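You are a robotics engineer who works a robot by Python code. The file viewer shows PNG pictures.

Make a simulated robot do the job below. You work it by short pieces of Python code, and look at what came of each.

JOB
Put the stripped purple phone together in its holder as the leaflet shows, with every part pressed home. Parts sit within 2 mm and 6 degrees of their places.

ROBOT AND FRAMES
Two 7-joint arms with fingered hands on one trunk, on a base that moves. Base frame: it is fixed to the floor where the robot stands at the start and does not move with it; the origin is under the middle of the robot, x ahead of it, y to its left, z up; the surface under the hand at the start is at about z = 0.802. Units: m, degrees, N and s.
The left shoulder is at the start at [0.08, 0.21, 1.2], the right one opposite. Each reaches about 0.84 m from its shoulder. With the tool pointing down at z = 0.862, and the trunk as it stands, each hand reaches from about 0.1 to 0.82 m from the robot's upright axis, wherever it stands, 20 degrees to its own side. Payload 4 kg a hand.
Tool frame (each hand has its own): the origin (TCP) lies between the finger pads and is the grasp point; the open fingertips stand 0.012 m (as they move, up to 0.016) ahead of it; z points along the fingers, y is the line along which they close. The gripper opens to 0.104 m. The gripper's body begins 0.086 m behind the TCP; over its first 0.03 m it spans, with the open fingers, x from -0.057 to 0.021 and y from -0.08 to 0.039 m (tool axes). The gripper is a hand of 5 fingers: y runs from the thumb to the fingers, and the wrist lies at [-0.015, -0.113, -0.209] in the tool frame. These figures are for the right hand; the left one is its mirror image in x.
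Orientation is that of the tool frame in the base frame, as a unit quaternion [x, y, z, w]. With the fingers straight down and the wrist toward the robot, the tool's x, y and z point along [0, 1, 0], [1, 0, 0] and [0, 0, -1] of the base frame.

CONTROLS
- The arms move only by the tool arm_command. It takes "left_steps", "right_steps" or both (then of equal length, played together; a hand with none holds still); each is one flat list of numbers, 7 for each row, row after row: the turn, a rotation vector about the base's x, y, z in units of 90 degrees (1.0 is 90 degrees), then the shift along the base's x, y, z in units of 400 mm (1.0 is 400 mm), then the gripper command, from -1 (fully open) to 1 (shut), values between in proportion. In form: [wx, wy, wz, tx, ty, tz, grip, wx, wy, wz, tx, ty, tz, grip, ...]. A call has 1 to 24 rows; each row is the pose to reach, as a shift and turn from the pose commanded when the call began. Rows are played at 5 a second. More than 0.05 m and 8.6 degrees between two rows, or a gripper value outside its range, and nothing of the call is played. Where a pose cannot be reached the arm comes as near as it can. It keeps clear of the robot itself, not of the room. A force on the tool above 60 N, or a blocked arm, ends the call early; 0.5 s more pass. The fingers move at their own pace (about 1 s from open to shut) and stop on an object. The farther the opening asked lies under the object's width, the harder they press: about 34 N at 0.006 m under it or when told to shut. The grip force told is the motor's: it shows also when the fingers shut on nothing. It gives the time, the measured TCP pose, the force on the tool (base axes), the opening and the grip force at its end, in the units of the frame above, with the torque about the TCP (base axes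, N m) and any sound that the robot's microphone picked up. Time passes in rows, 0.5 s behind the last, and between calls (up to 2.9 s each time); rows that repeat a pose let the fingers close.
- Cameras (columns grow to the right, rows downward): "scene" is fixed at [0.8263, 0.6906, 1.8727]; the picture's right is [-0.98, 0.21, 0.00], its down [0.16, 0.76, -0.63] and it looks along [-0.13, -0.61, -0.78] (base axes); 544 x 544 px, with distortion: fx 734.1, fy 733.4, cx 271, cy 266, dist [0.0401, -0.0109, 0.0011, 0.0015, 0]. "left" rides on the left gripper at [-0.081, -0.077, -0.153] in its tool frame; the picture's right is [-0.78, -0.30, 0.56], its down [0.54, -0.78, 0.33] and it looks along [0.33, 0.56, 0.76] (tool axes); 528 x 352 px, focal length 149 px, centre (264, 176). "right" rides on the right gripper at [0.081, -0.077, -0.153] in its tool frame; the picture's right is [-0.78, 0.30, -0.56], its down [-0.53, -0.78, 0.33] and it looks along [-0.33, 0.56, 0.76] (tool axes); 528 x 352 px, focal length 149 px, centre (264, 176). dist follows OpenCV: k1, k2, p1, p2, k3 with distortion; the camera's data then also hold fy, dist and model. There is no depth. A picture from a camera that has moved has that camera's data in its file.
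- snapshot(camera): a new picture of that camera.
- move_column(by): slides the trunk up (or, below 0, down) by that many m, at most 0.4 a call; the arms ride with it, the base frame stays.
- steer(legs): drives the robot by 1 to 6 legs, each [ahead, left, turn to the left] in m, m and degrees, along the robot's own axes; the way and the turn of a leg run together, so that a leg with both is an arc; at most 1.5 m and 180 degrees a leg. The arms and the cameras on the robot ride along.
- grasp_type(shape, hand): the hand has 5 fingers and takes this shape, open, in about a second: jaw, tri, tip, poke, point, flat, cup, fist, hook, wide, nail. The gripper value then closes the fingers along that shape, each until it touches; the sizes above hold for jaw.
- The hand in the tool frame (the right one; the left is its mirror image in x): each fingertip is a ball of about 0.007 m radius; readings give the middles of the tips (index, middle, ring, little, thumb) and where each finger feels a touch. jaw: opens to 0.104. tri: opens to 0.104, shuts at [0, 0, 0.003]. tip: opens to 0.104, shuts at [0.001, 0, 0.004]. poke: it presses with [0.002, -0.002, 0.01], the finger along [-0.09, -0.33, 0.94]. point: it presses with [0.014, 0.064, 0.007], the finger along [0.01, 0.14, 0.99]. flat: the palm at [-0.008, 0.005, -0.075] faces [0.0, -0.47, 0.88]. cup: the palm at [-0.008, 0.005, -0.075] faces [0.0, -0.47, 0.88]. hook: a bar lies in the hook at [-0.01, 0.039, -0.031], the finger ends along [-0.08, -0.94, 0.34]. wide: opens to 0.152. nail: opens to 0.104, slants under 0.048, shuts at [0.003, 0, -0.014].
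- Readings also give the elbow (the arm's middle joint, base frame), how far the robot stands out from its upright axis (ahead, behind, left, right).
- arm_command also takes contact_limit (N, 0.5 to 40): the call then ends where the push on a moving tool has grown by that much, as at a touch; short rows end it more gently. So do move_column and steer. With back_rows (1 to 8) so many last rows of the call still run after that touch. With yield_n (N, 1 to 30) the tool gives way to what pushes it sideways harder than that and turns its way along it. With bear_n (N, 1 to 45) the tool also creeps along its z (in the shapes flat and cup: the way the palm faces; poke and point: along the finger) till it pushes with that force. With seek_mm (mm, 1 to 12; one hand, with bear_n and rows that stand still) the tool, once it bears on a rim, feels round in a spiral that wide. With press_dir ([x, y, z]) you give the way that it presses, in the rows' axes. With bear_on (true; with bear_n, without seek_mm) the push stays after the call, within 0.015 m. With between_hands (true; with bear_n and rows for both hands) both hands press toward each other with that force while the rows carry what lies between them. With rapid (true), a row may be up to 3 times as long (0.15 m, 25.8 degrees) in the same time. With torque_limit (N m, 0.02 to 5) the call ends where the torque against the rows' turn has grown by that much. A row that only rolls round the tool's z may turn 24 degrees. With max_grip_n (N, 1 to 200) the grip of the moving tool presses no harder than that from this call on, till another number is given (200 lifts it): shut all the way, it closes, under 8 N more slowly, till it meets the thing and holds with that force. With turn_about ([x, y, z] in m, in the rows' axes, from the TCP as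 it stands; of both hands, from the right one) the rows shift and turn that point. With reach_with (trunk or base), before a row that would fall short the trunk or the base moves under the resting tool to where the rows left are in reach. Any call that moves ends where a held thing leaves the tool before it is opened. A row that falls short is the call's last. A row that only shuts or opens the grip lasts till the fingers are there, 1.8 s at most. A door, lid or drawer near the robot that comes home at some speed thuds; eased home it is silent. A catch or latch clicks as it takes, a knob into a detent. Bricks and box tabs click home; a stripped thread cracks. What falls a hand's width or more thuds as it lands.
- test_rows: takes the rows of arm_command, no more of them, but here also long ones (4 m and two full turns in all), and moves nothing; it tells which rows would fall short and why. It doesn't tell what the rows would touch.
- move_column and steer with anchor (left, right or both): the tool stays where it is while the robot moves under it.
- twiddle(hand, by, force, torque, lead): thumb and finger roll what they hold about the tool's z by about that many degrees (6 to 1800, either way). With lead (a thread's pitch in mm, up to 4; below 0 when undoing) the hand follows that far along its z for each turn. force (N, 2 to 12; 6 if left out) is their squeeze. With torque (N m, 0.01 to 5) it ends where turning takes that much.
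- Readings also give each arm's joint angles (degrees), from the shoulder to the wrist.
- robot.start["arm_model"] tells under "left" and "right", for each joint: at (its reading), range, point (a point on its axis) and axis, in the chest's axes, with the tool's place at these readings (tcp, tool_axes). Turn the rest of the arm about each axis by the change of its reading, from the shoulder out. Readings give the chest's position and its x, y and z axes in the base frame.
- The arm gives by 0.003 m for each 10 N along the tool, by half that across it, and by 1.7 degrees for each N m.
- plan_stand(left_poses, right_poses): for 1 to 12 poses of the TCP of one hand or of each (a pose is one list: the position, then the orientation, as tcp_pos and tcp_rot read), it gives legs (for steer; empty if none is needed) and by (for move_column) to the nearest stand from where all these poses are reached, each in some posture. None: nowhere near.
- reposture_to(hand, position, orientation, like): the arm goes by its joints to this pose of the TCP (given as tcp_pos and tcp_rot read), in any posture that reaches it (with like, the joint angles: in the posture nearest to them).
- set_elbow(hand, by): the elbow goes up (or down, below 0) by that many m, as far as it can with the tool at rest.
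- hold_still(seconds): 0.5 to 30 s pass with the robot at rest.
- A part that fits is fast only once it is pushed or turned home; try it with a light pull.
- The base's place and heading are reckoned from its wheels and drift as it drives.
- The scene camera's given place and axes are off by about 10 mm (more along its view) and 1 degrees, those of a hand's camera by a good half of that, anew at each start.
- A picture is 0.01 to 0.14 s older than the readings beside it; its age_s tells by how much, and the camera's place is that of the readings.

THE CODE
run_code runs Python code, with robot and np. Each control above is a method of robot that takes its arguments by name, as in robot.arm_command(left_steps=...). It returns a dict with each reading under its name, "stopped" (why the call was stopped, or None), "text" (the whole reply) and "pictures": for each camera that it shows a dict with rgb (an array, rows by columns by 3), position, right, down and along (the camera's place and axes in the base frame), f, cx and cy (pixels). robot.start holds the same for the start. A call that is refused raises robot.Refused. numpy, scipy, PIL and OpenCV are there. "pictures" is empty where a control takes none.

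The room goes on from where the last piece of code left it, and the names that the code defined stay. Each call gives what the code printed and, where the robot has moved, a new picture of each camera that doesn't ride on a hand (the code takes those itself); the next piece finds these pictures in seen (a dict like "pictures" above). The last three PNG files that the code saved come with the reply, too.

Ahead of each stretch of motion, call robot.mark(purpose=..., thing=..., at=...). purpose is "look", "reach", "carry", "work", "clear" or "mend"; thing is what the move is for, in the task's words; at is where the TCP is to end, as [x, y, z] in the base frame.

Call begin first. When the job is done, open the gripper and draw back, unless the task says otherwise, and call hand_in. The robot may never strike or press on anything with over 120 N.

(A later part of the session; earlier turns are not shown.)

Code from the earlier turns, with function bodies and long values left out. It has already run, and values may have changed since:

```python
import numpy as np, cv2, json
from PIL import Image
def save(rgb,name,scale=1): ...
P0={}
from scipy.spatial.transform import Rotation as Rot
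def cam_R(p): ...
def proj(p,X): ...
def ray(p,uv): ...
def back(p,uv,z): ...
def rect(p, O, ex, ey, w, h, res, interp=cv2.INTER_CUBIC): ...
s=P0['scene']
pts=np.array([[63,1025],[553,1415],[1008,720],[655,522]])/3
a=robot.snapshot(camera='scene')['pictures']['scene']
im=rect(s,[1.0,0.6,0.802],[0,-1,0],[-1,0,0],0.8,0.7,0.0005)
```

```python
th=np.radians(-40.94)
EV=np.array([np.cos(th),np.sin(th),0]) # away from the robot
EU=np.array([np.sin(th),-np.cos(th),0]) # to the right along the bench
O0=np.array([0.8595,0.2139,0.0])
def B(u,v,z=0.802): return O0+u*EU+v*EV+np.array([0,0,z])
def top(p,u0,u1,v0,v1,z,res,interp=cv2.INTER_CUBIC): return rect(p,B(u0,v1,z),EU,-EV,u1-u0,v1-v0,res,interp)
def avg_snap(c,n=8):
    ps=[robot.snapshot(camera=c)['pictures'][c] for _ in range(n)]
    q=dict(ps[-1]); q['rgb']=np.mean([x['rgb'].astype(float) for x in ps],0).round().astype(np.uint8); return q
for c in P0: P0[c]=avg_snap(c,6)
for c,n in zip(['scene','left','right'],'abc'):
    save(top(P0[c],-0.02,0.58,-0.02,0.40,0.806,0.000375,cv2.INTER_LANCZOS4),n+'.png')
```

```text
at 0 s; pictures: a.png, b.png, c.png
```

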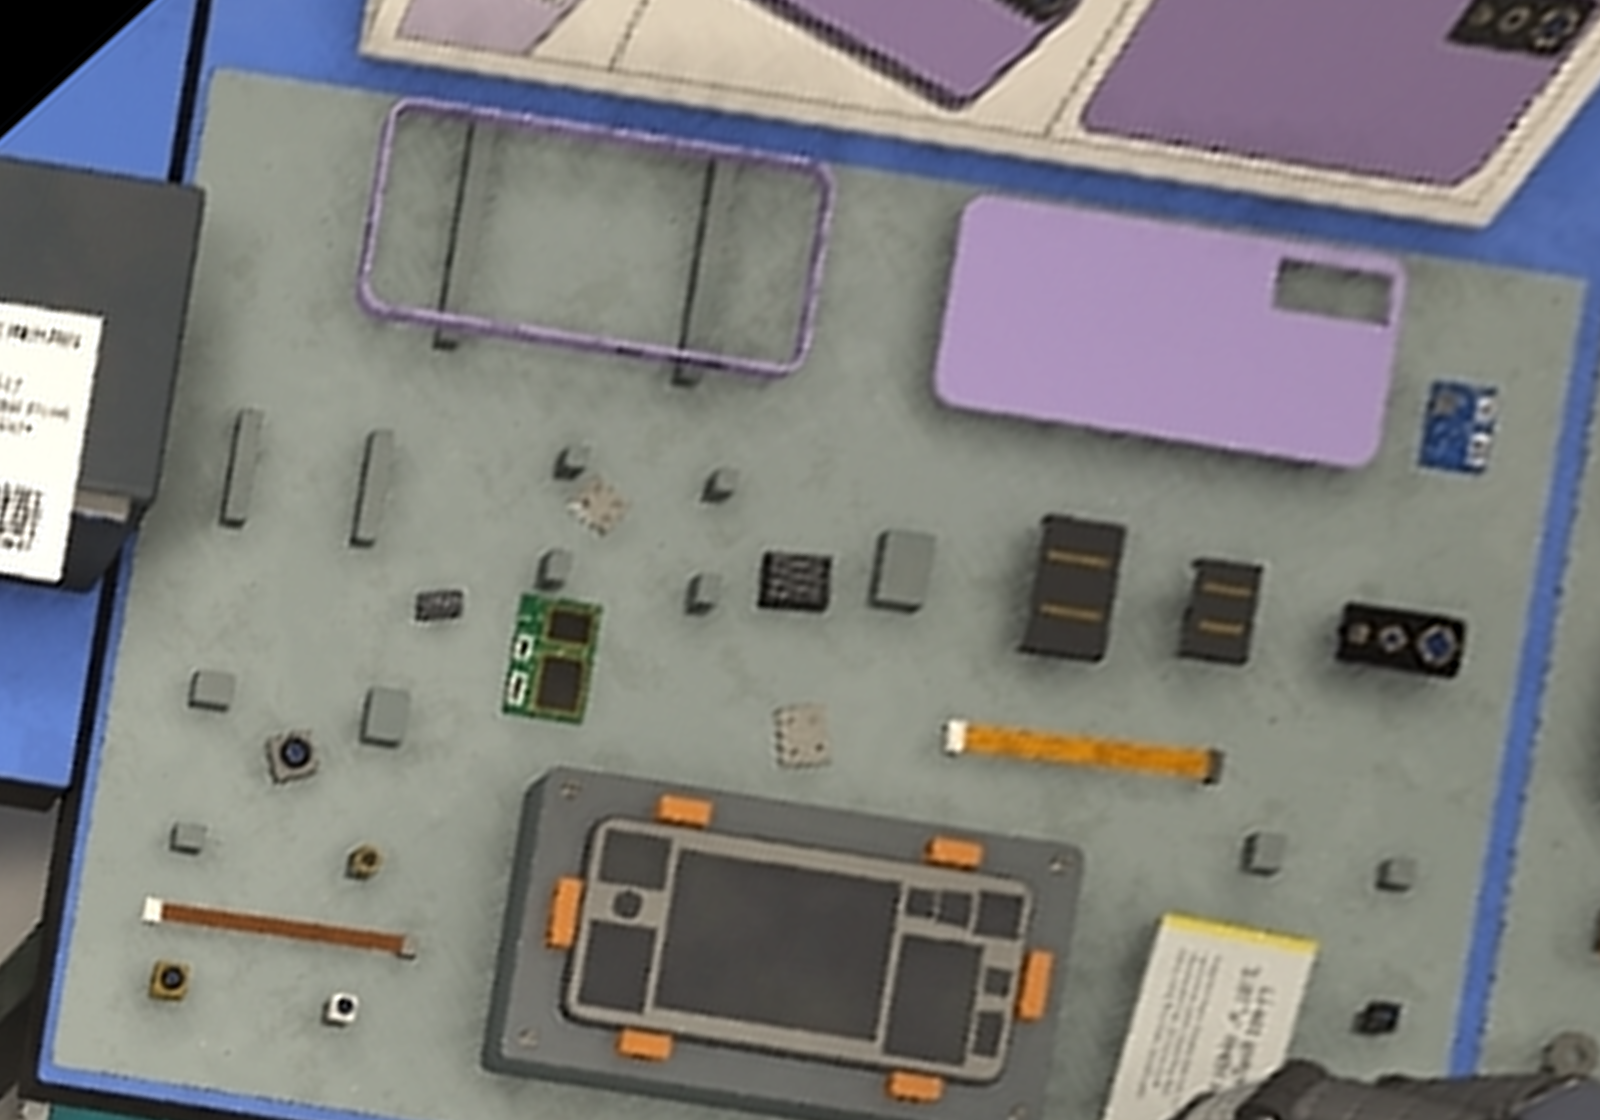

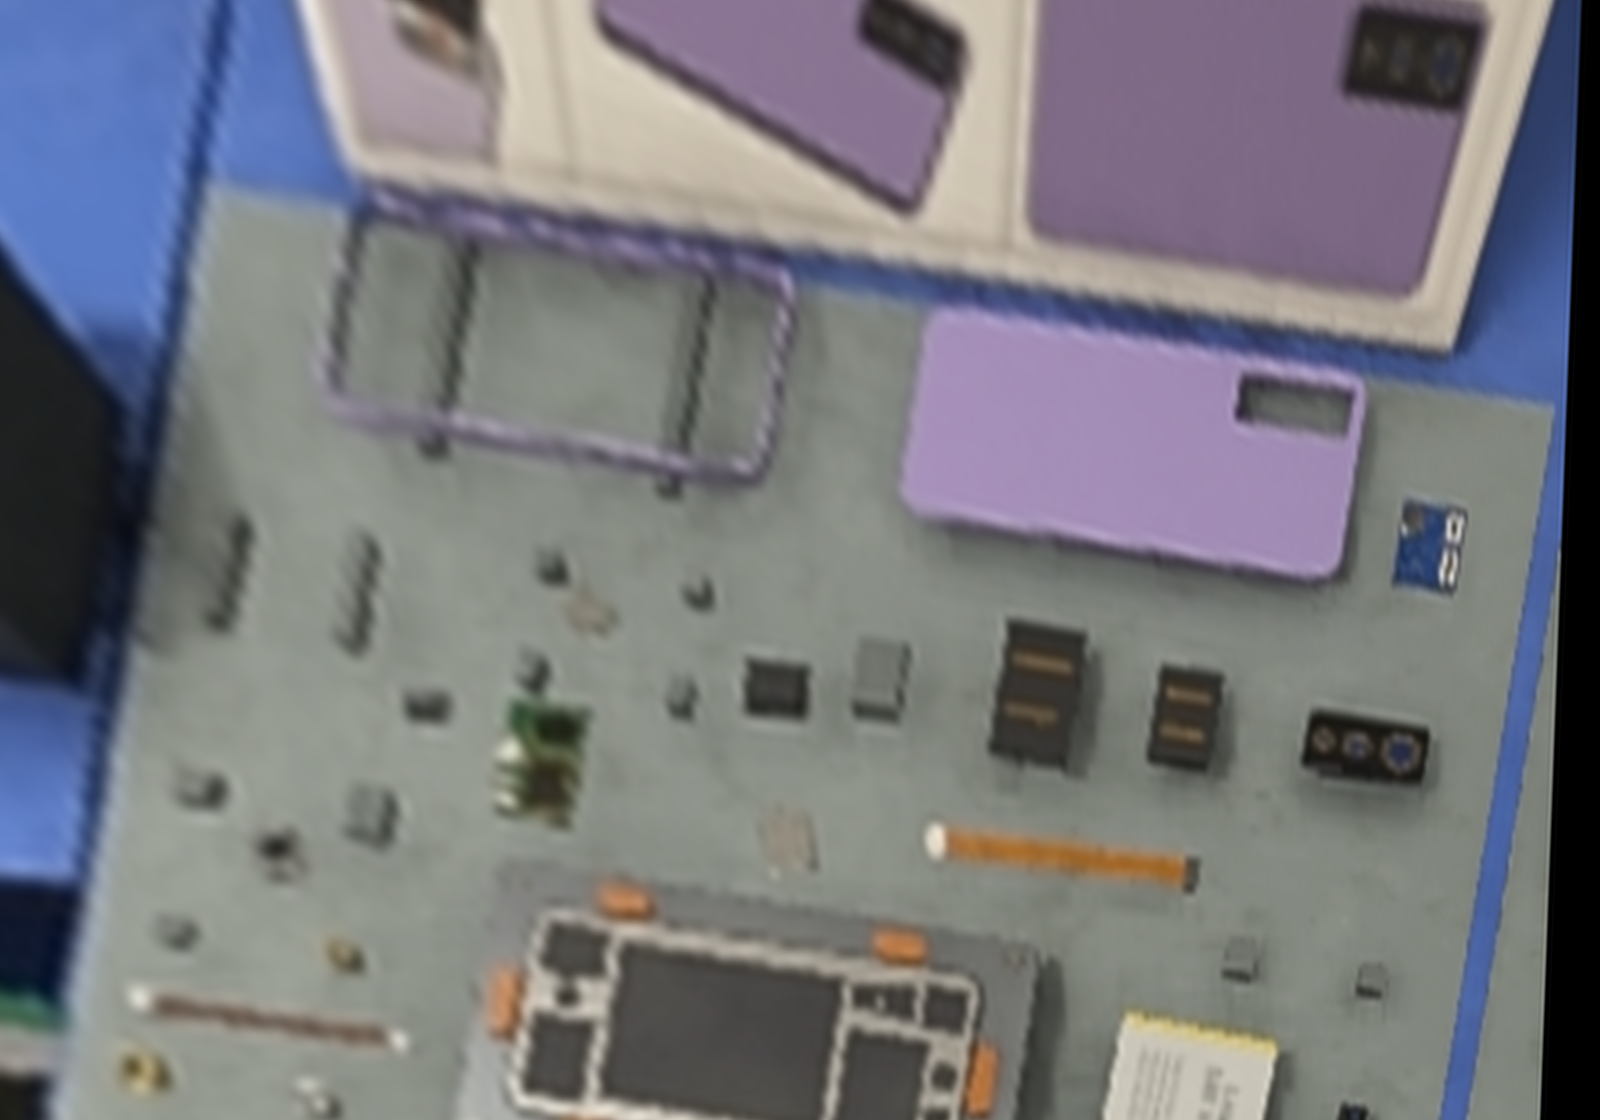

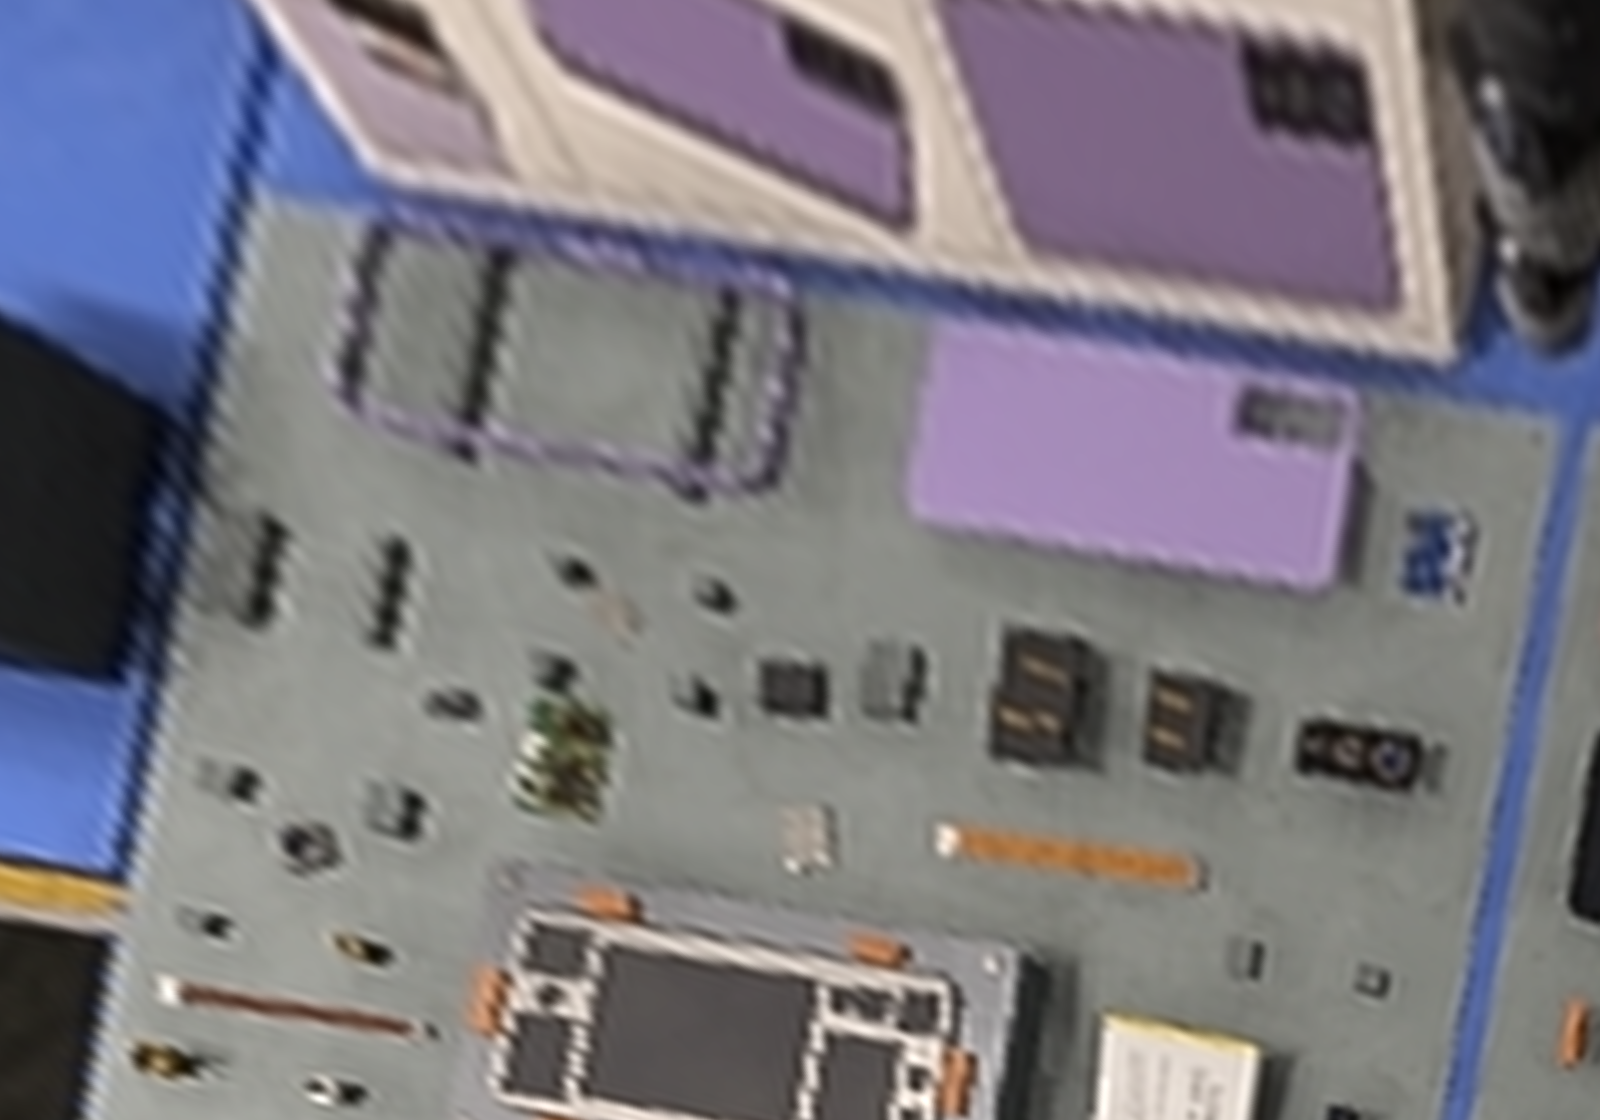

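```python
import time
s=P0['scene']
# leaflet corners in scene: TR, BR, BL ; TL is outside of picture
TR=np.array([640,68])/5+[0,30]; BR=np.array([995,762])/5+[0,30]; BL=np.array([195,1438])/5+[0,30]
r=P0['right']
rc={'TL':np.array([565,75])/8+[230,25],'TR':np.array([893,828])/8+[230,25],'BR':np.array([258,1095])/8+[230,25],'BL':np.array([65,420])/8+[230,25]}
def tri(obs):
    A=np.zeros((3,3));b=np.zeros(3)
    for p,uv in obs:
        d=ray(p,uv)[0]; M=np.eye(3)-np.outer(d,d); A+=M; b+=M@p['position']
    return np.linalg.solve(A,b)
for k,uv in [('TR',TR),('BR',BR),('BL',BL)]:
    print(k,tri([(s,uv-.5),(r,rc[k]-.5)]), back(s,uv-.5,0.802), back(r,rc[k]-.5,0.802))
bl=back(s,BL-.5,0.802)[0]; br=back(s,BR-.5,0.802)[0]
ex=(br-bl)/np.linalg.norm(br-bl)
d=ray(s,TR-.5)[0]; t=((br-s['position'])@ex)/(d@ex); tr=s['position']+t*d
print(bl,br,tr,np.linalg.norm(br-bl),np.linalg.norm(tr-br))
ey=(br-tr)/np.linalg.norm(br-tr)
W=np.linalg.norm(br-bl);H=np.linalg.norm(tr-br)
print(ex,ey)
save(rect(s,tr-ex*W,ex,ey,W,H,W/1800,cv2.INTER_LANCZOS4),'a.png')
```

```text
TR [ 0.84042899 -0.4976759   1.06185196] [[ 0.84503624 -0.91651453  0.802     ]] [[ 1.48793348 -0.87143261  0.802     ]]
BR [ 0.7380816  -0.37632071  0.80176446] [[ 0.74593768 -0.40079733  0.802     ]] [[ 0.71890808 -0.3593353   0.802     ]]
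BL [ 1.06113787 -0.10293109  0.80509882] [[ 1.07247221 -0.12437846  0.802     ]] [[ 1.04126943 -0.09353724  0.802     ]]
[ 1.07247221 -0.12437846  0.802     ] [ 0.74593768 -0.40079733  0.802     ] [ 0.84032374 -0.51229589  1.07130059] 0.42782261740592636 0.3063714488579543
[-0.76324747 -0.64610626  0.        ] [-0.30807719  0.3639326  -0.87900029]
at 0 s; pictures: a.png
```

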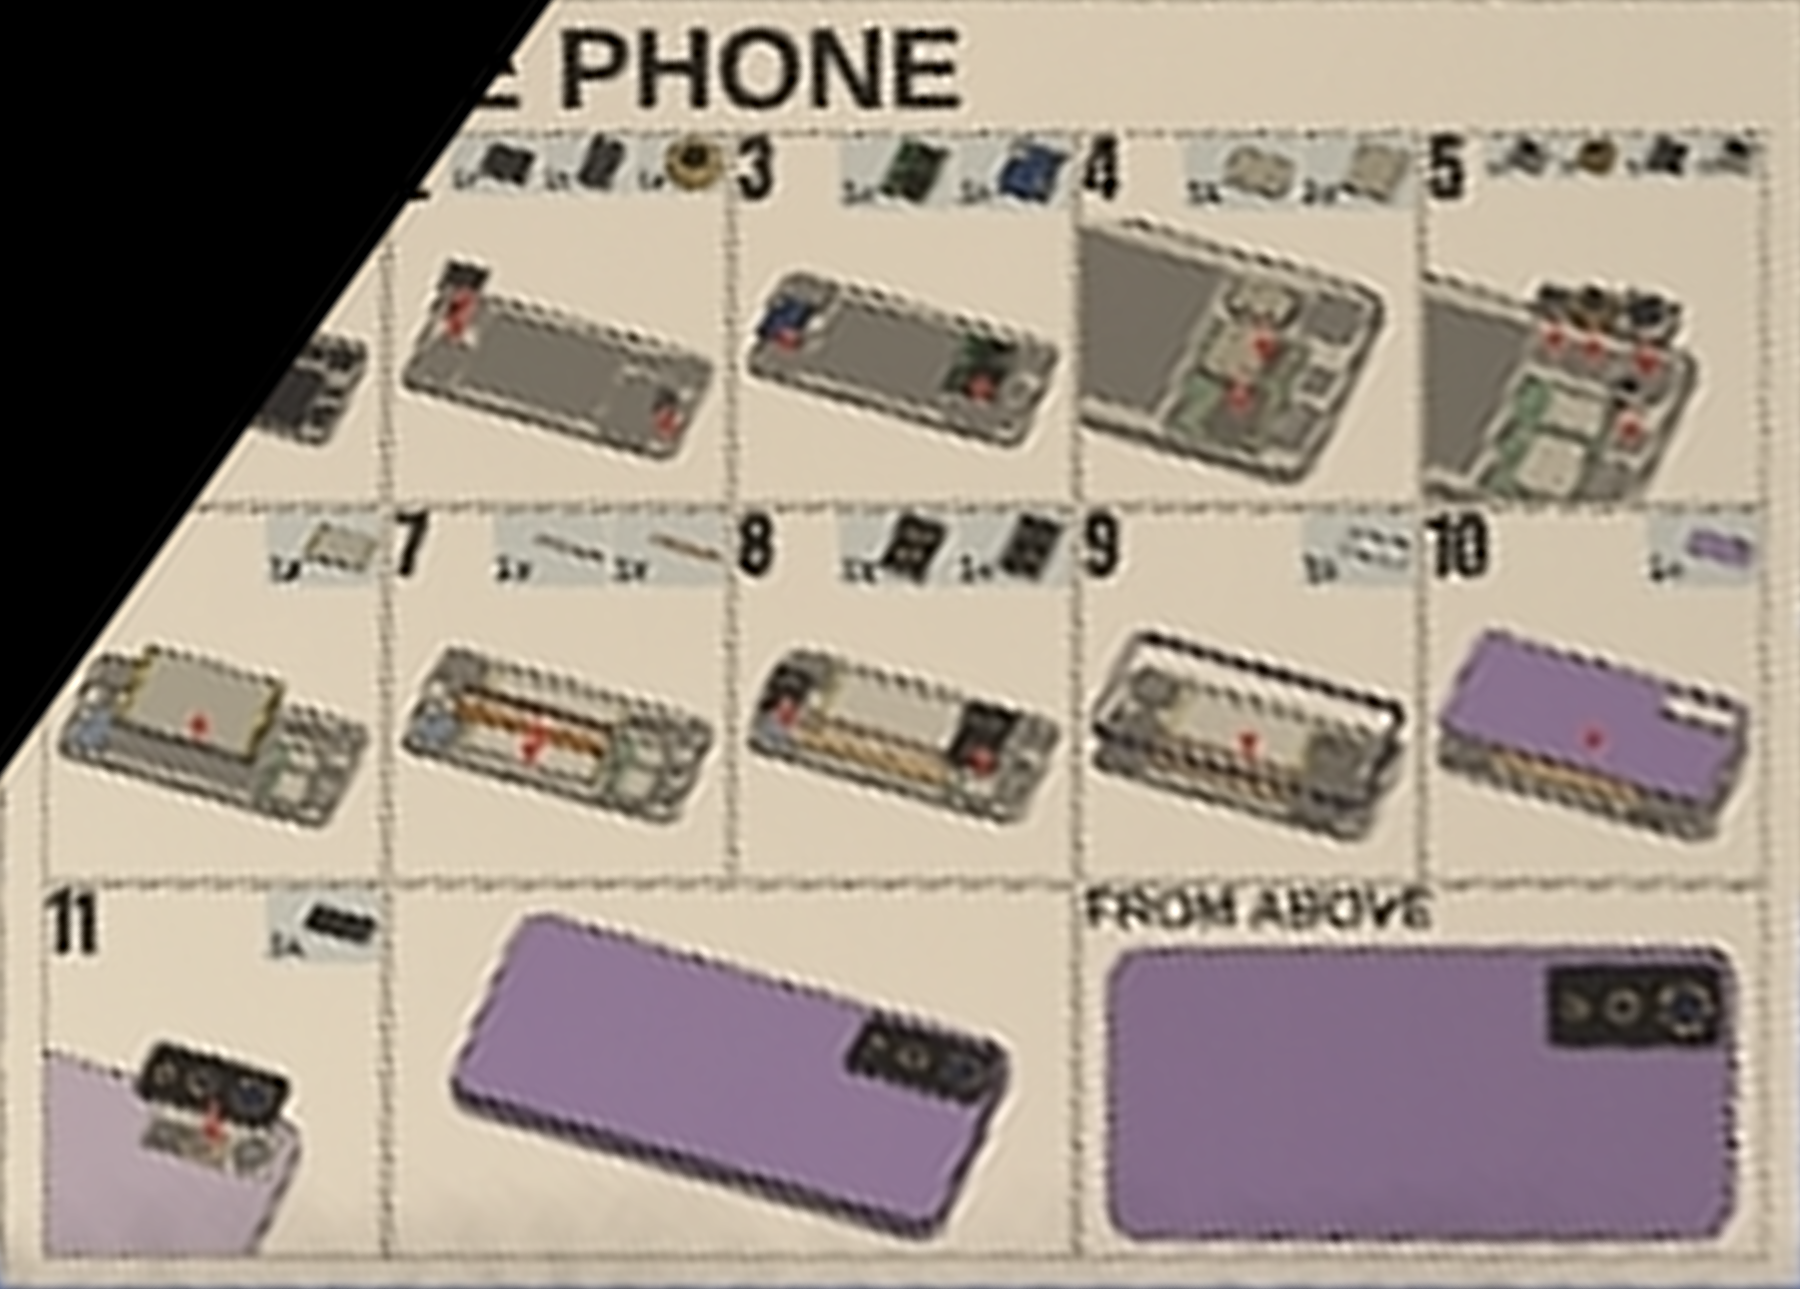

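```python
from scipy.optimize import least_squares
def tv2px(p,xy,u0=-0.02,v1=0.40,z=0.806,res=0.000375): return proj(p,B(u0+xy[0]*res,v1-xy[1]*res,z))[0]
L0={'matFL':[(217,70),(215,188),(258,195),0.802],'matFR':[(1585,281),(1552,404),(1560,428),0.802],
'oflex':[(955,736),(936,841),(946,840),0.804],'bflex':[(152,910),(140,997),(169,991),0.804],'gold':[(170,982),(142,1072),(160,1060),None],
'sh2':[(802,735),(787,840),(805,838),0.804],'sh1':[(599,506),(590,612),(612,612),0.804],'lens':[(1437,644),(1401,751),(1392,762),None],
'cTL':[(686,810),(625,900),(605,905),None],'cTR':[(956,852),(900,945),(875,948),None],'cL':[(566,911),(505,1000),(487,1002),None],'cR':[(1035,985),(982,1078),(955,1080),None],
'bTL':[(1166,914),(1128,1013),(1105,1015),None],'bTR':[(1320,940),(1278,1040),(1258,1043),None],'lBR':[(1492,227),(1452,352),(1450,362),None],'lBL':[(360,52),(352,168),(375,170),None],'mot':[(628,904),(566,994),(552,996),None]}
names=list(L0); cams=['scene','left','right']
obs={n:[tv2px(P0[c],L0[n][i]) for i,c in enumerate(cams)] for n in names}
obs['matNL']=[np.array([553,1415])/3-.33,np.array([818,503])/3-.33,np.array([374,80])/3-.33]; L0['matNL']=[0,0,0,0.802]; names.append('matNL')
def adj(p,d):
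    q=dict(p); R=Rot.from_rotvec(d[3:6]).as_matrix()
    q['position']=p['position']+d[:3]
    for k in ('right','down','along'): q[k]=R@p[k]
    return q
def res(x):
    r=[]; cs=[adj(P0[c],x[6*i:6*i+6]) for i,c in enumerate(cams)]
    X=x[18:].reshape(-1,3)
    for j,n in enumerate(names):
        for i in range(3): r+=list((proj(cs[i],X[j])[0]-obs[n][i])/0.5)
        if L0[n][3]: r.append((X[j,2]-L0[n][3])/0.001)
    for i,sg in enumerate([1,0.55,0.55]):
        r+=list(x[6*i:6*i+3]/(0.01*sg))+list(x[6*i+3:6*i+6]/np.radians(sg))
    return np.array(r)
x0=np.r_[np.zeros(18),np.concatenate([back(P0['left'],obs[n][1],0.806)[0] for n in names])]
sol=least_squares(res,x0); x=sol.x
print(np.sqrt(np.mean(sol.fun**2)))
for i in range(3): print(cams[i],(x[6*i:6*i+3]*1000).round(1),np.degrees(x[6*i+3:6*i+6]).round(2))
XP=dict(zip(names,x[18:].reshape(-1,3)))
for n in names: print(n,XP[n].round(4))
S0=adj(P0['scene'],x[:6])
for a,b in [('matFL','matFR'),('cTL','cTR'),('cL','cR'),('lBL','lBR'),('matFL','matNL')]:
    d=XP[b]-XP[a]; print(a,b,np.degrees(np.arctan2(d[1],d[0])),np.linalg.norm(d))
```

```text
0.6624516061894461
scene [-0.5 -5.2 -3.3] [ 1.32  0.78 -0.68]
left [ 1.8  0.3 -0. ] [ 0.47 -0.06 -0.05]
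right [-1.6  1.3  4.6] [ 0.12 -0.17  0.44]
matFL [ 1.0727 -0.0465  0.8023]
matFR [ 0.6805 -0.3698  0.8019]
oflex [ 0.709  -0.0882  0.8043]
bflex [0.8579 0.1744 0.8052]
gold [0.8334 0.1895 0.8121]
sh2 [ 0.7465 -0.0469  0.8039]
sh1 [ 0.8595 -0.0465  0.8039]
lens [ 0.6177 -0.2367  0.8104]
cTL [0.7557 0.0166 0.8256]
cTR [ 0.6795 -0.0473  0.8241]
cL [0.7571 0.0724 0.8254]
cR [ 0.6243 -0.0381  0.8234]
bTL [ 0.6101 -0.0948  0.8171]
bTR [ 0.5661 -0.1302  0.8167]
lBR [ 0.7186 -0.3506  0.8075]
lBL [ 1.0419 -0.0876  0.806 ]
mot [0.7442 0.0538 0.8247]
matNL [0.8388 0.2369 0.8004]
matFL matFR -140.50028072096015 0.5083037077931378
cTL cTR -139.9994056375381 0.09943908769071914
cL cR -140.2339852046528 0.17283002456941784
lBL lBR -140.86869253430044 0.41671031987245505
matFL matNL 129.53956649779028 0.3674775455695411
at 0 s; pictures: none, as the robot has not moved
```

```python
th=np.radians(-50.4)
EV=np.array([np.cos(th),np.sin(th),0]); EU=np.array([np.sin(th),-np.cos(th),0]); O0=np.array([0.8388,0.2369,0.0])
L0c=adj(P0['left'],x[6:12]); R0c=adj(P0['right'],x[12:18])
def grid(im,u0,v1,res,step=0.05,col=(255,255,0)):
    im=im.copy(); H,W=im.shape[:2]
    for u in np.arange(np.ceil(u0/step)*step,u0+W*res,step):
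        c=int(round((u-u0)/res)); cv2.line(im,(c,0),(c,12),col,1); cv2.putText(im,f'{u*1000:.0f}',(c+2,24),0,0.45,col,1)
    for v in np.arange(np.floor(v1/step)*step,v1-H*res,-step):
        c=int(round((v1-v)/res)); cv2.line(im,(0,c),(12,c),col,1); cv2.putText(im,f'{v*1000:.0f}',(14,c+4),0,0.45,col,1)
    return im
save(grid(top(S0,-0.02,0.54,-0.02,0.40,0.805,1/3000,cv2.INTER_LANCZOS4),-0.02,0.40,1/3000),'a.png')
ims=[]
for p in (S0,L0c):
    im=grid(top(p,-0.6,1.3,-1.2,0.4,0.0,0.0025),-0.6,0.4,0.0025,0.2)
    cv2.circle(im,(int((0.254+0.6)/0.0025),int((0.4+0.39)/0.0025)),int(0.3/0.0025),(255,0,0),2); ims.append(im)
save(np.hstack(ims),'b.png')
```

```text
at 0 s; pictures: a.png, b.png
```

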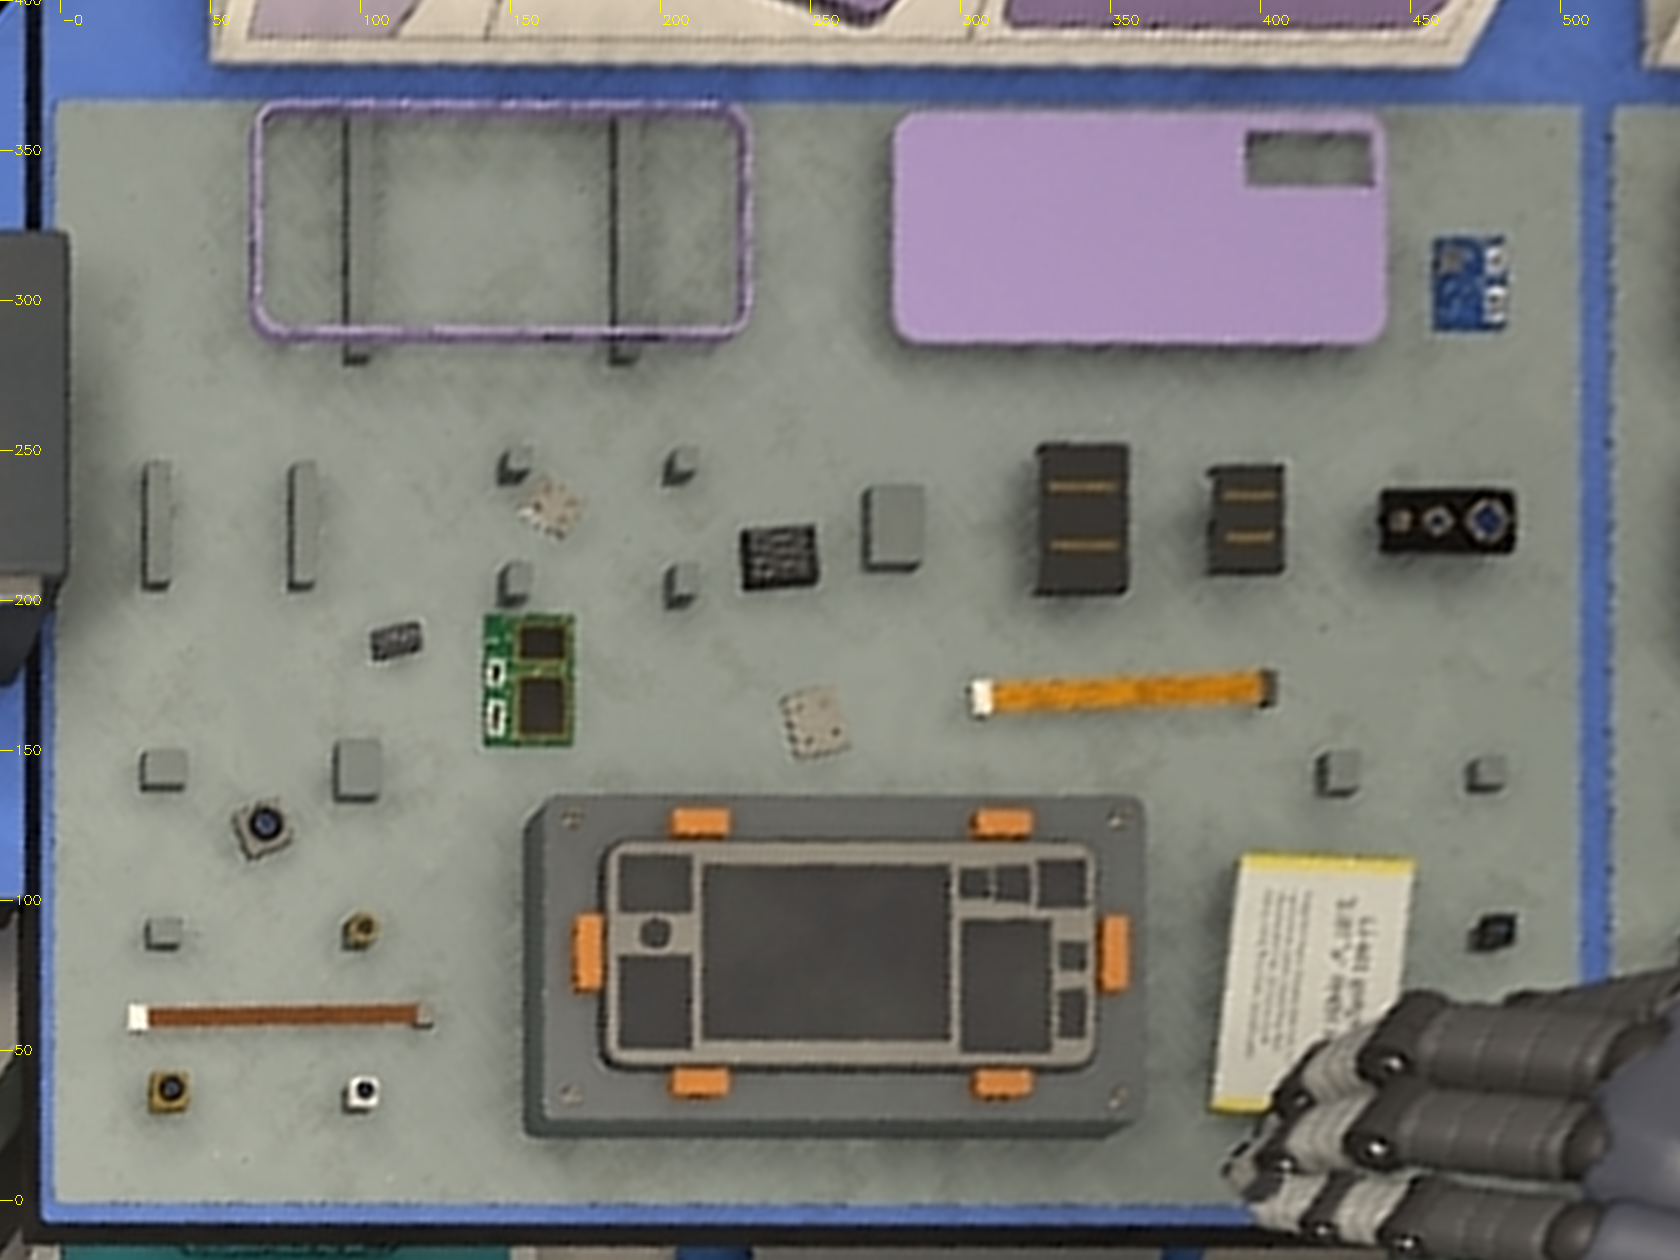

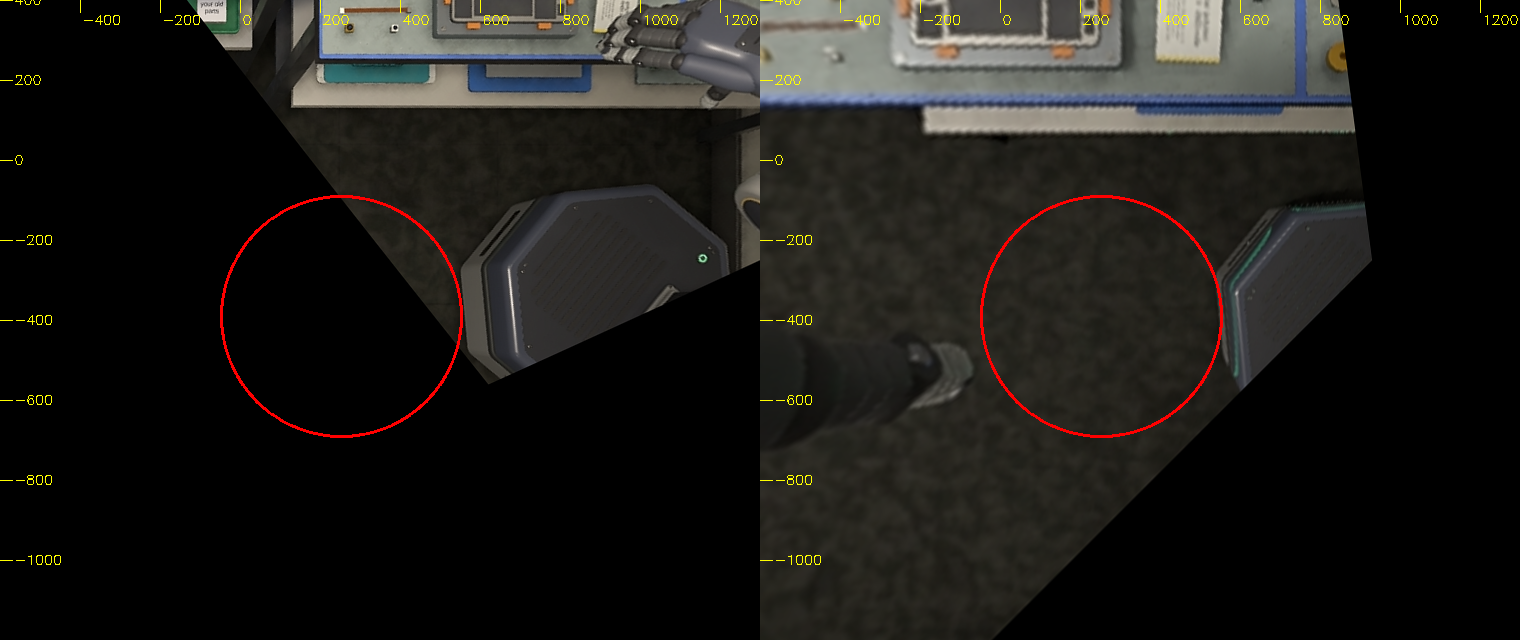

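```python
AM=robot.start['arm_model']
def fk(h,q):
    m=AM[h]; T=np.eye(4); el=None
    for i in range(7):
        a=np.array(m['axis'][i]); a=a/np.linalg.norm(a); p=np.array(m['point'][i])
        R=Rot.from_rotvec(a*np.radians(q[i]-m['at'][i])).as_matrix()
        Ti=np.eye(4); Ti[:3,:3]=R; Ti[:3,3]=p-R@p
        if i==3: el=T[:3,:3]@p+T[:3,3]
        T=T@Ti
    return T[:3,:3]@np.array(m['tcp'])+T[:3,3], T[:3,:3]@np.array(m['tool_axes']).T, el
RD=np.array([[0,1,0],[1,0,0],[0,0,-1.]])
def Rz(d): return Rot.from_euler('z',d,degrees=True).as_matrix()
def ik(h,p,R,q0=None):
    m=AM[h]; lo=np.array(m['range'])[:,0]; hi=np.array(m['range'])[:,1]; mid=(lo+hi)/2; half=(hi-lo)/2
    q0=np.clip(m['at'] if q0 is None else q0,lo+2,hi-2)
    def f(q):
        a,b,_=fk(h,q); return np.r_[(a-p)*1000,Rot.from_matrix(b@R.T).as_rotvec()*300,2*((q-mid)/half)**4]
    s=least_squares(f,q0,bounds=(lo,hi),max_nfev=60)
    return s.x,np.linalg.norm(s.fun[:6]),np.min(np.minimum(s.x-lo,hi-s.x))
tests=[('left',.24,.214,0,.81),('left',.03,.035,0,.81),('left',.33,.06,-90,.83),('left',.33,.06,0,.83),('left',.33,.06,0,.92),('left',.155,.173,-90,.81),('left',.15,.325,0,.81),('left',.165,.23,-55,.81),('left',.165,.23,35,.81),('left',.33,.06,90,.83),
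('right',.47,.305,0,.81),('right',.47,.305,90,.81),('right',.19,.06,0,.83),('right',.19,.06,90,.83),('right',.415,.07,85,.81),('right',.34,.227,90,.81),('right',.36,.32,0,.81),('right',.25,.075,0,.92)]
for d,hz in [(0.38,1.2),(0.38,1.12),(0.38,1.28),(0.42,1.2)]:
    out=[]
    for h,u,v,yaw,z in tests:
        q,e,mg=ik(h,np.array([v+d,0.254-u,z-hz]),Rz(yaw)@RD); out.append(f'{e:.0f}/{mg:.0f}')
    print(d,hz,out)
```

```text
0.38 1.2 ['0/50', '0/32', '0/30', '0/32', '0/21', '0/30', '0/36', '0/42', '0/43', '0/17', '0/48', '48/0', '0/30', '0/51', '0/44', '0/25', '0/39', '0/32']
0.38 1.12 ['0/35', '0/23', '0/24', '0/21', '0/16', '0/25', '0/46', '0/36', '0/39', '0/16', '0/51', '34/0', '0/30', '0/48', '0/43', '0/36', '0/48', '0/25']
0.38 1.28 ['0/53', '0/45', '0/44', '0/44', '0/31', '0/35', '0/18', '0/39', '0/45', '0/19', '0/33', '69/0', '0/39', '0/55', '0/46', '4/0', '0/21', '0/32']
0.42 1.2 ['0/53', '0/39', '0/32', '0/37', '0/23', '0/32', '0/12', '0/37', '0/45', '0/17', '0/30', '78/0', '0/31', '0/51', '0/44', '11/0', '0/17', '0/34']
at 0 s; pictures: none, as the robot has not moved
```

```python
tgt=(O0+0.254*EU-0.375*EV)[:2]-np.array([-0.002,0.0018]); w=np.radians(-50.4)
v=Rz(-np.degrees(w)/2)[:2,:2]@tgt/np.sinc(w/2/np.pi)
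print(tgt,v)
end=np.r_[tgt,0]+Rz(-50.4)@np.array([0.5576,0.1489,1.108])
robot.mark(purpose='reach',thing='the purple phone and its parts',at=end.round(3).tolist())
r=robot.steer(legs=[[float(v[0]),float(v[1]),-50.4]])
print(r['text'])
LAST=r
P1={c:avg_snap(c,4) for c in ['scene','left','right']}
save(P1['left']['rgb'],'a.png',3); save(P1['right']['rgb'],'b.png',3)
```

```text
[0.40605564 0.36213677] [0.22025252 0.51707148]
time: 3.4
left_tcp_pos: [0.8836, 0.0357, 1.1097]
left_tcp_rot: [0.937, 0.348, 0.002, -0.001]
left_wrist_force: [-0.3, -1.0, -0.6]
left_moment: [0.03, -0.02, 0.04]
left_gripper_width: 0.1039
left_gripper_force: 0.0
left_shape: jaw
left_fingertips: [[-0.0055, 0.0575, 0.0029], [0.0109, 0.0592, 0.0037], [0.0278, 0.06, -0.0004], [0.0433, 0.0576, -0.0196], [0.0004, -0.0584, 0.0019]]
left_joint angles: [-19.1, 62.9, 15.6, 93.3, -20.2, -115.5, -8.2]
left_elbow: [0.7116, 0.1979, 1.0458]
right_tcp_pos: [0.4733, -0.146, 1.0825]
right_tcp_rot: [0.937, 0.348, 0.001, -0.001]
right_wrist_force: [0.1, 0.0, -0.3]
right_moment: [0.02, -0.03, 0.01]
right_gripper_width: 0.1037
right_gripper_force: 0.0
right_shape: jaw
right_fingertips: [[0.0055, 0.0578, 0.0029], [-0.0111, 0.0599, 0.0035], [-0.0285, 0.0585, 0.0], [-0.0432, 0.0568, -0.0185], [0.0004, -0.059, 0.0019]]
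right_joint angles: [56.3, 61.7, -39.6, 120.7, 54.2, -115.4, 27.4]
right_elbow: [0.2203, -0.0803, 1.041]
trunk travel left (down, up): [-0.575, 0.265]
robot x, y, heading: [0.4026, 0.3616, -49.1]
stands out: [0.633, 0.27, 0.29, 0.508]
chest position: [0.4088, 0.3569, 1.2002]
chest axes: [[0.6534, -0.757, -0.0021], [0.757, 0.6534, 0.0018], [0.0001, -0.0027, 1.0]]
at 3 s; pictures: scene, a.png, b.png
```

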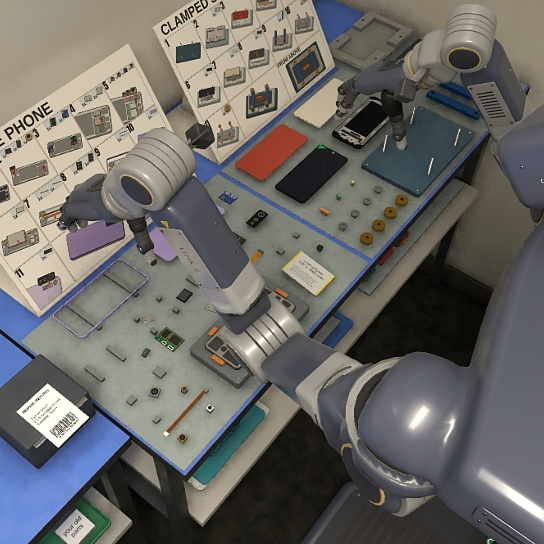

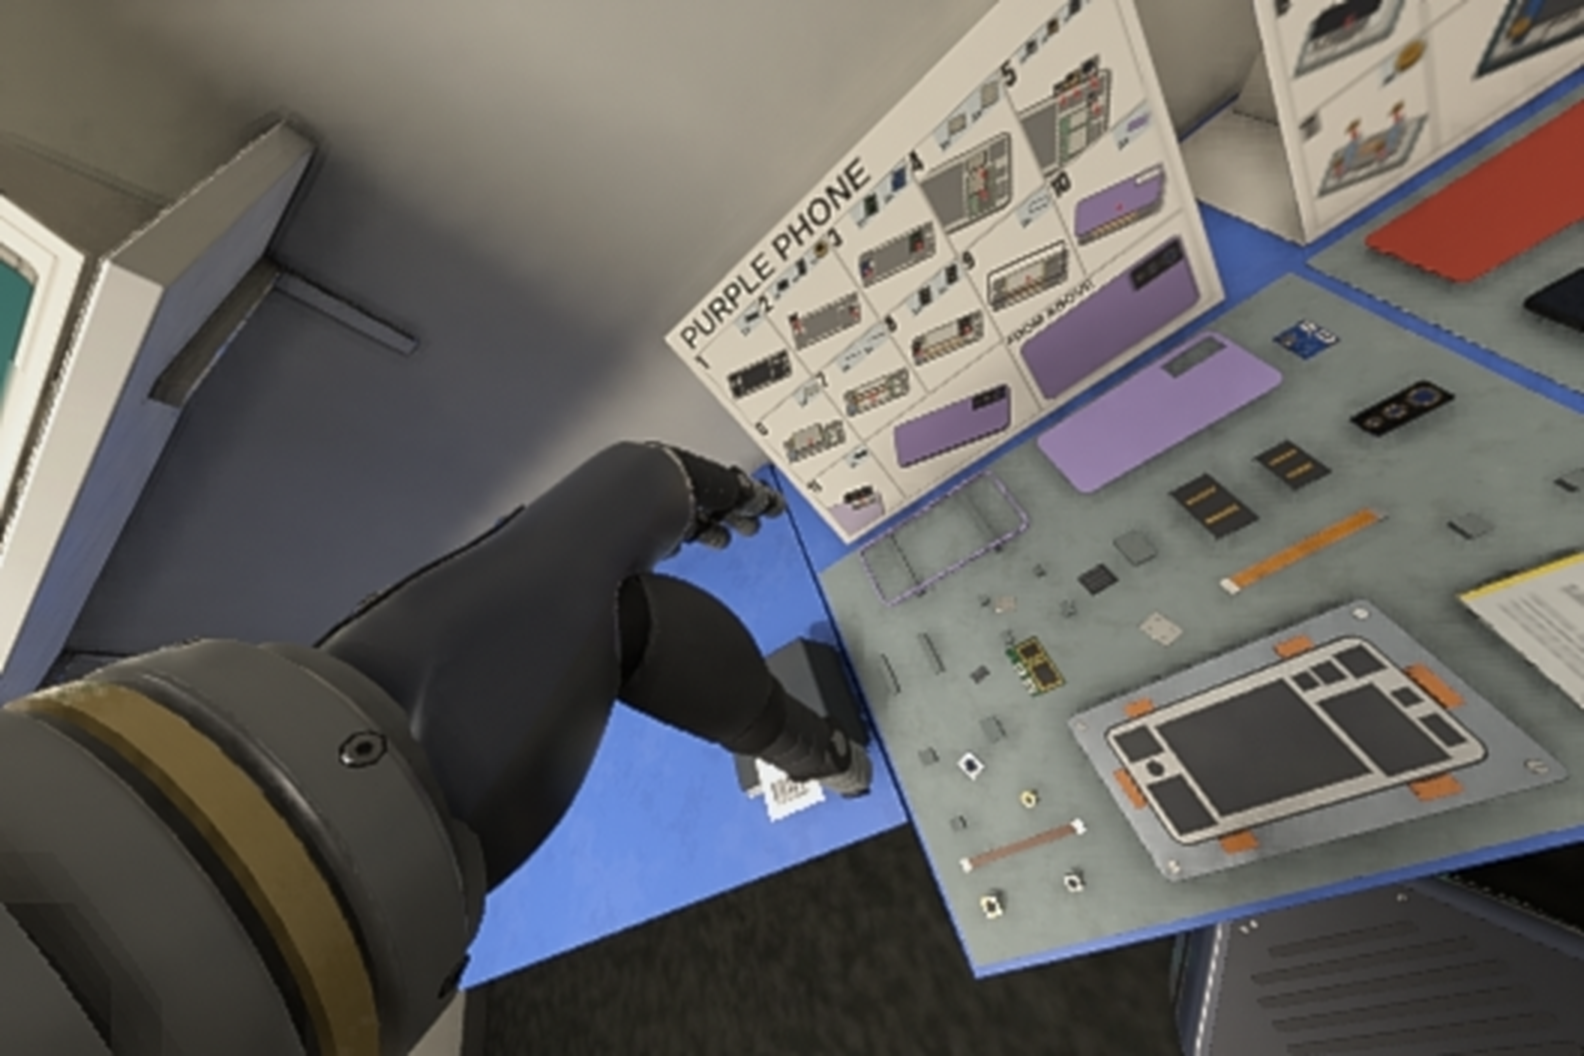

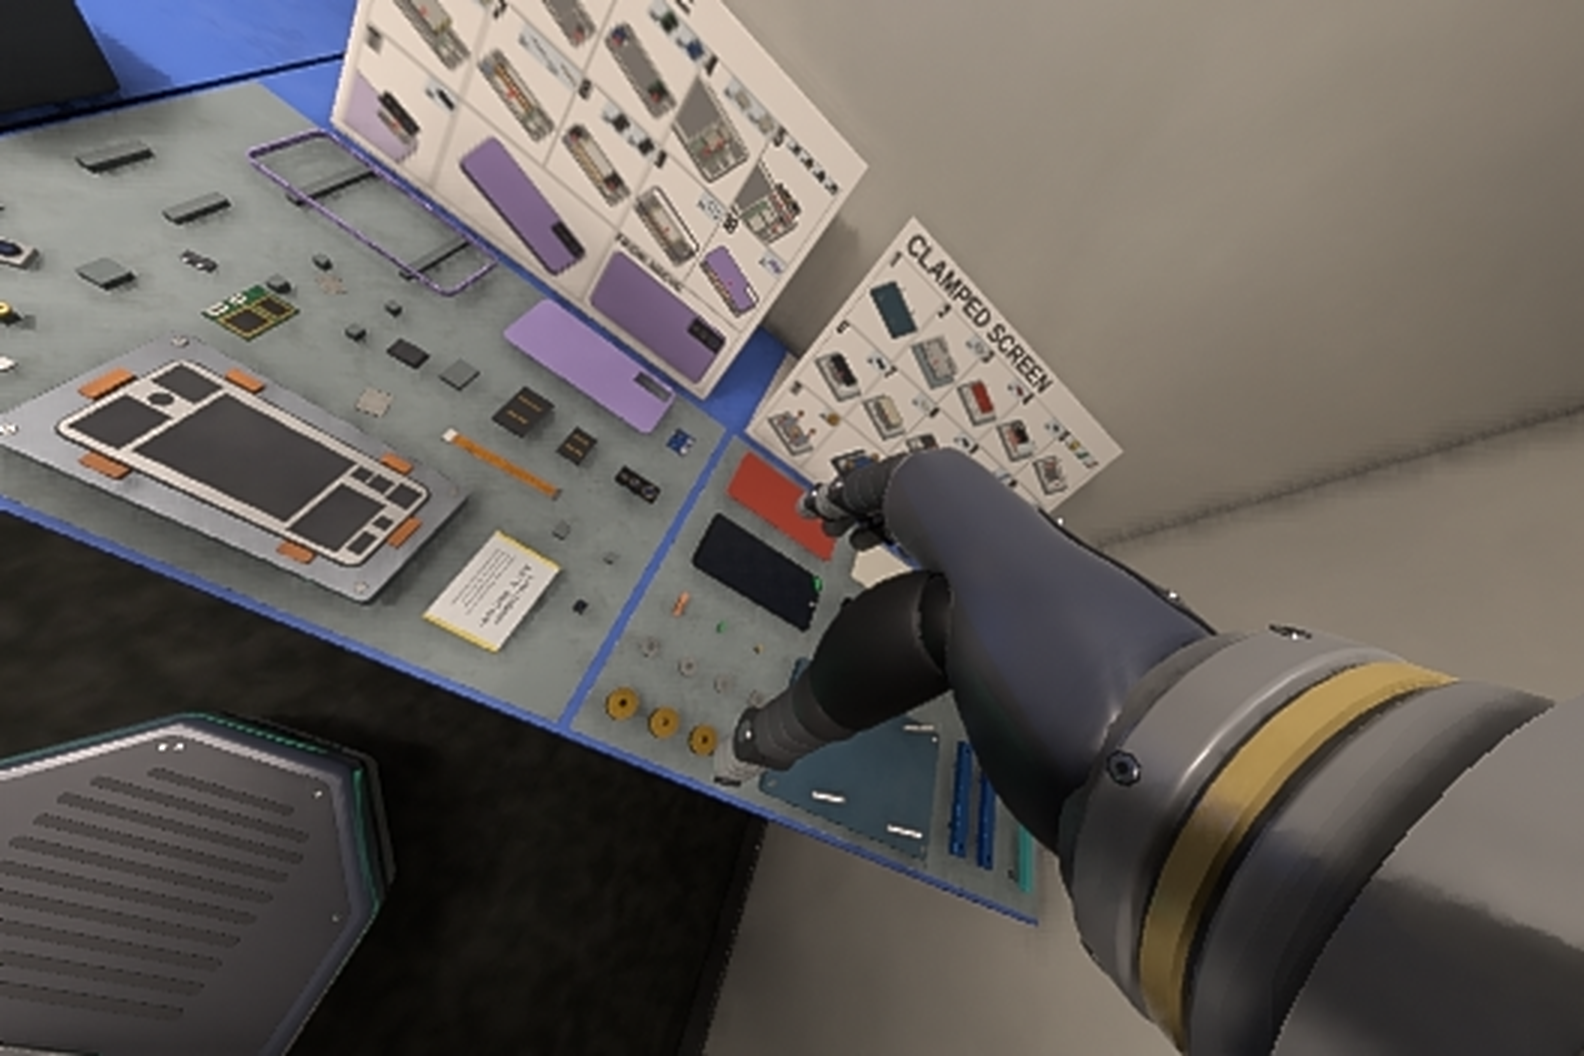

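```python
for P,r in ((P0,robot.start),(P1,LAST)):
    for h in ('left','right'):
        R=Rot.from_quat(r[h+'_tcp_rot']).as_matrix(); t=np.array(r[h+'_tcp_pos'])
        print(h,(R.T@(P[h]['position']-t)).round(4),(cam_R(P[h])@R).round(4).tolist())
rr=robot.snapshot(camera='left'); print(rr.keys()); print(rr['text'])
Ll=P1['left']; Rr=P1['right']
save(np.vstack([grid(top(p,-0.02,0.54,-0.02,0.40,0.805,1/2000,cv2.INTER_LANCZOS4),-0.02,0.40,1/2000) for p in (Ll,Rr)]),'a.png')
save(grid(top(Ll,0.14,0.38,0.0,0.15,0.824,1/7000,cv2.INTER_LANCZOS4),0.14,0.15,1/7000,0.01),'b.png')
save(grid(top(Rr,0.14,0.38,0.0,0.15,0.824,1/7000,cv2.INTER_LANCZOS4),0.14,0.15,1/7000,0.01),'c.png')
```

```text
left [-0.0824 -0.0764 -0.1528] [[-0.7754, -0.2947, 0.5585], [0.5348, -0.7768, 0.3325], [0.3359, 0.5565, 0.7599]]
right [ 0.0803 -0.0766 -0.1524] [[-0.7757, 0.2949, -0.558], [-0.5338, -0.7782, 0.3309], [-0.3366, 0.5545, 0.761]]
left [-0.0815 -0.0759 -0.152 ] [[-0.777, -0.2946, 0.5562], [0.5335, -0.7772, 0.3338], [0.3339, 0.5561, 0.761]]
right [ 0.0805 -0.0755 -0.153 ] [[-0.7757, 0.2955, -0.5577], [-0.5345, -0.7773, 0.3317], [-0.3355, 0.5554, 0.7609]]
dict_keys(['stopped', 'text', 'taken', 'pictures'])
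taken
at 3 s; pictures: a.png, b.png, c.png
```

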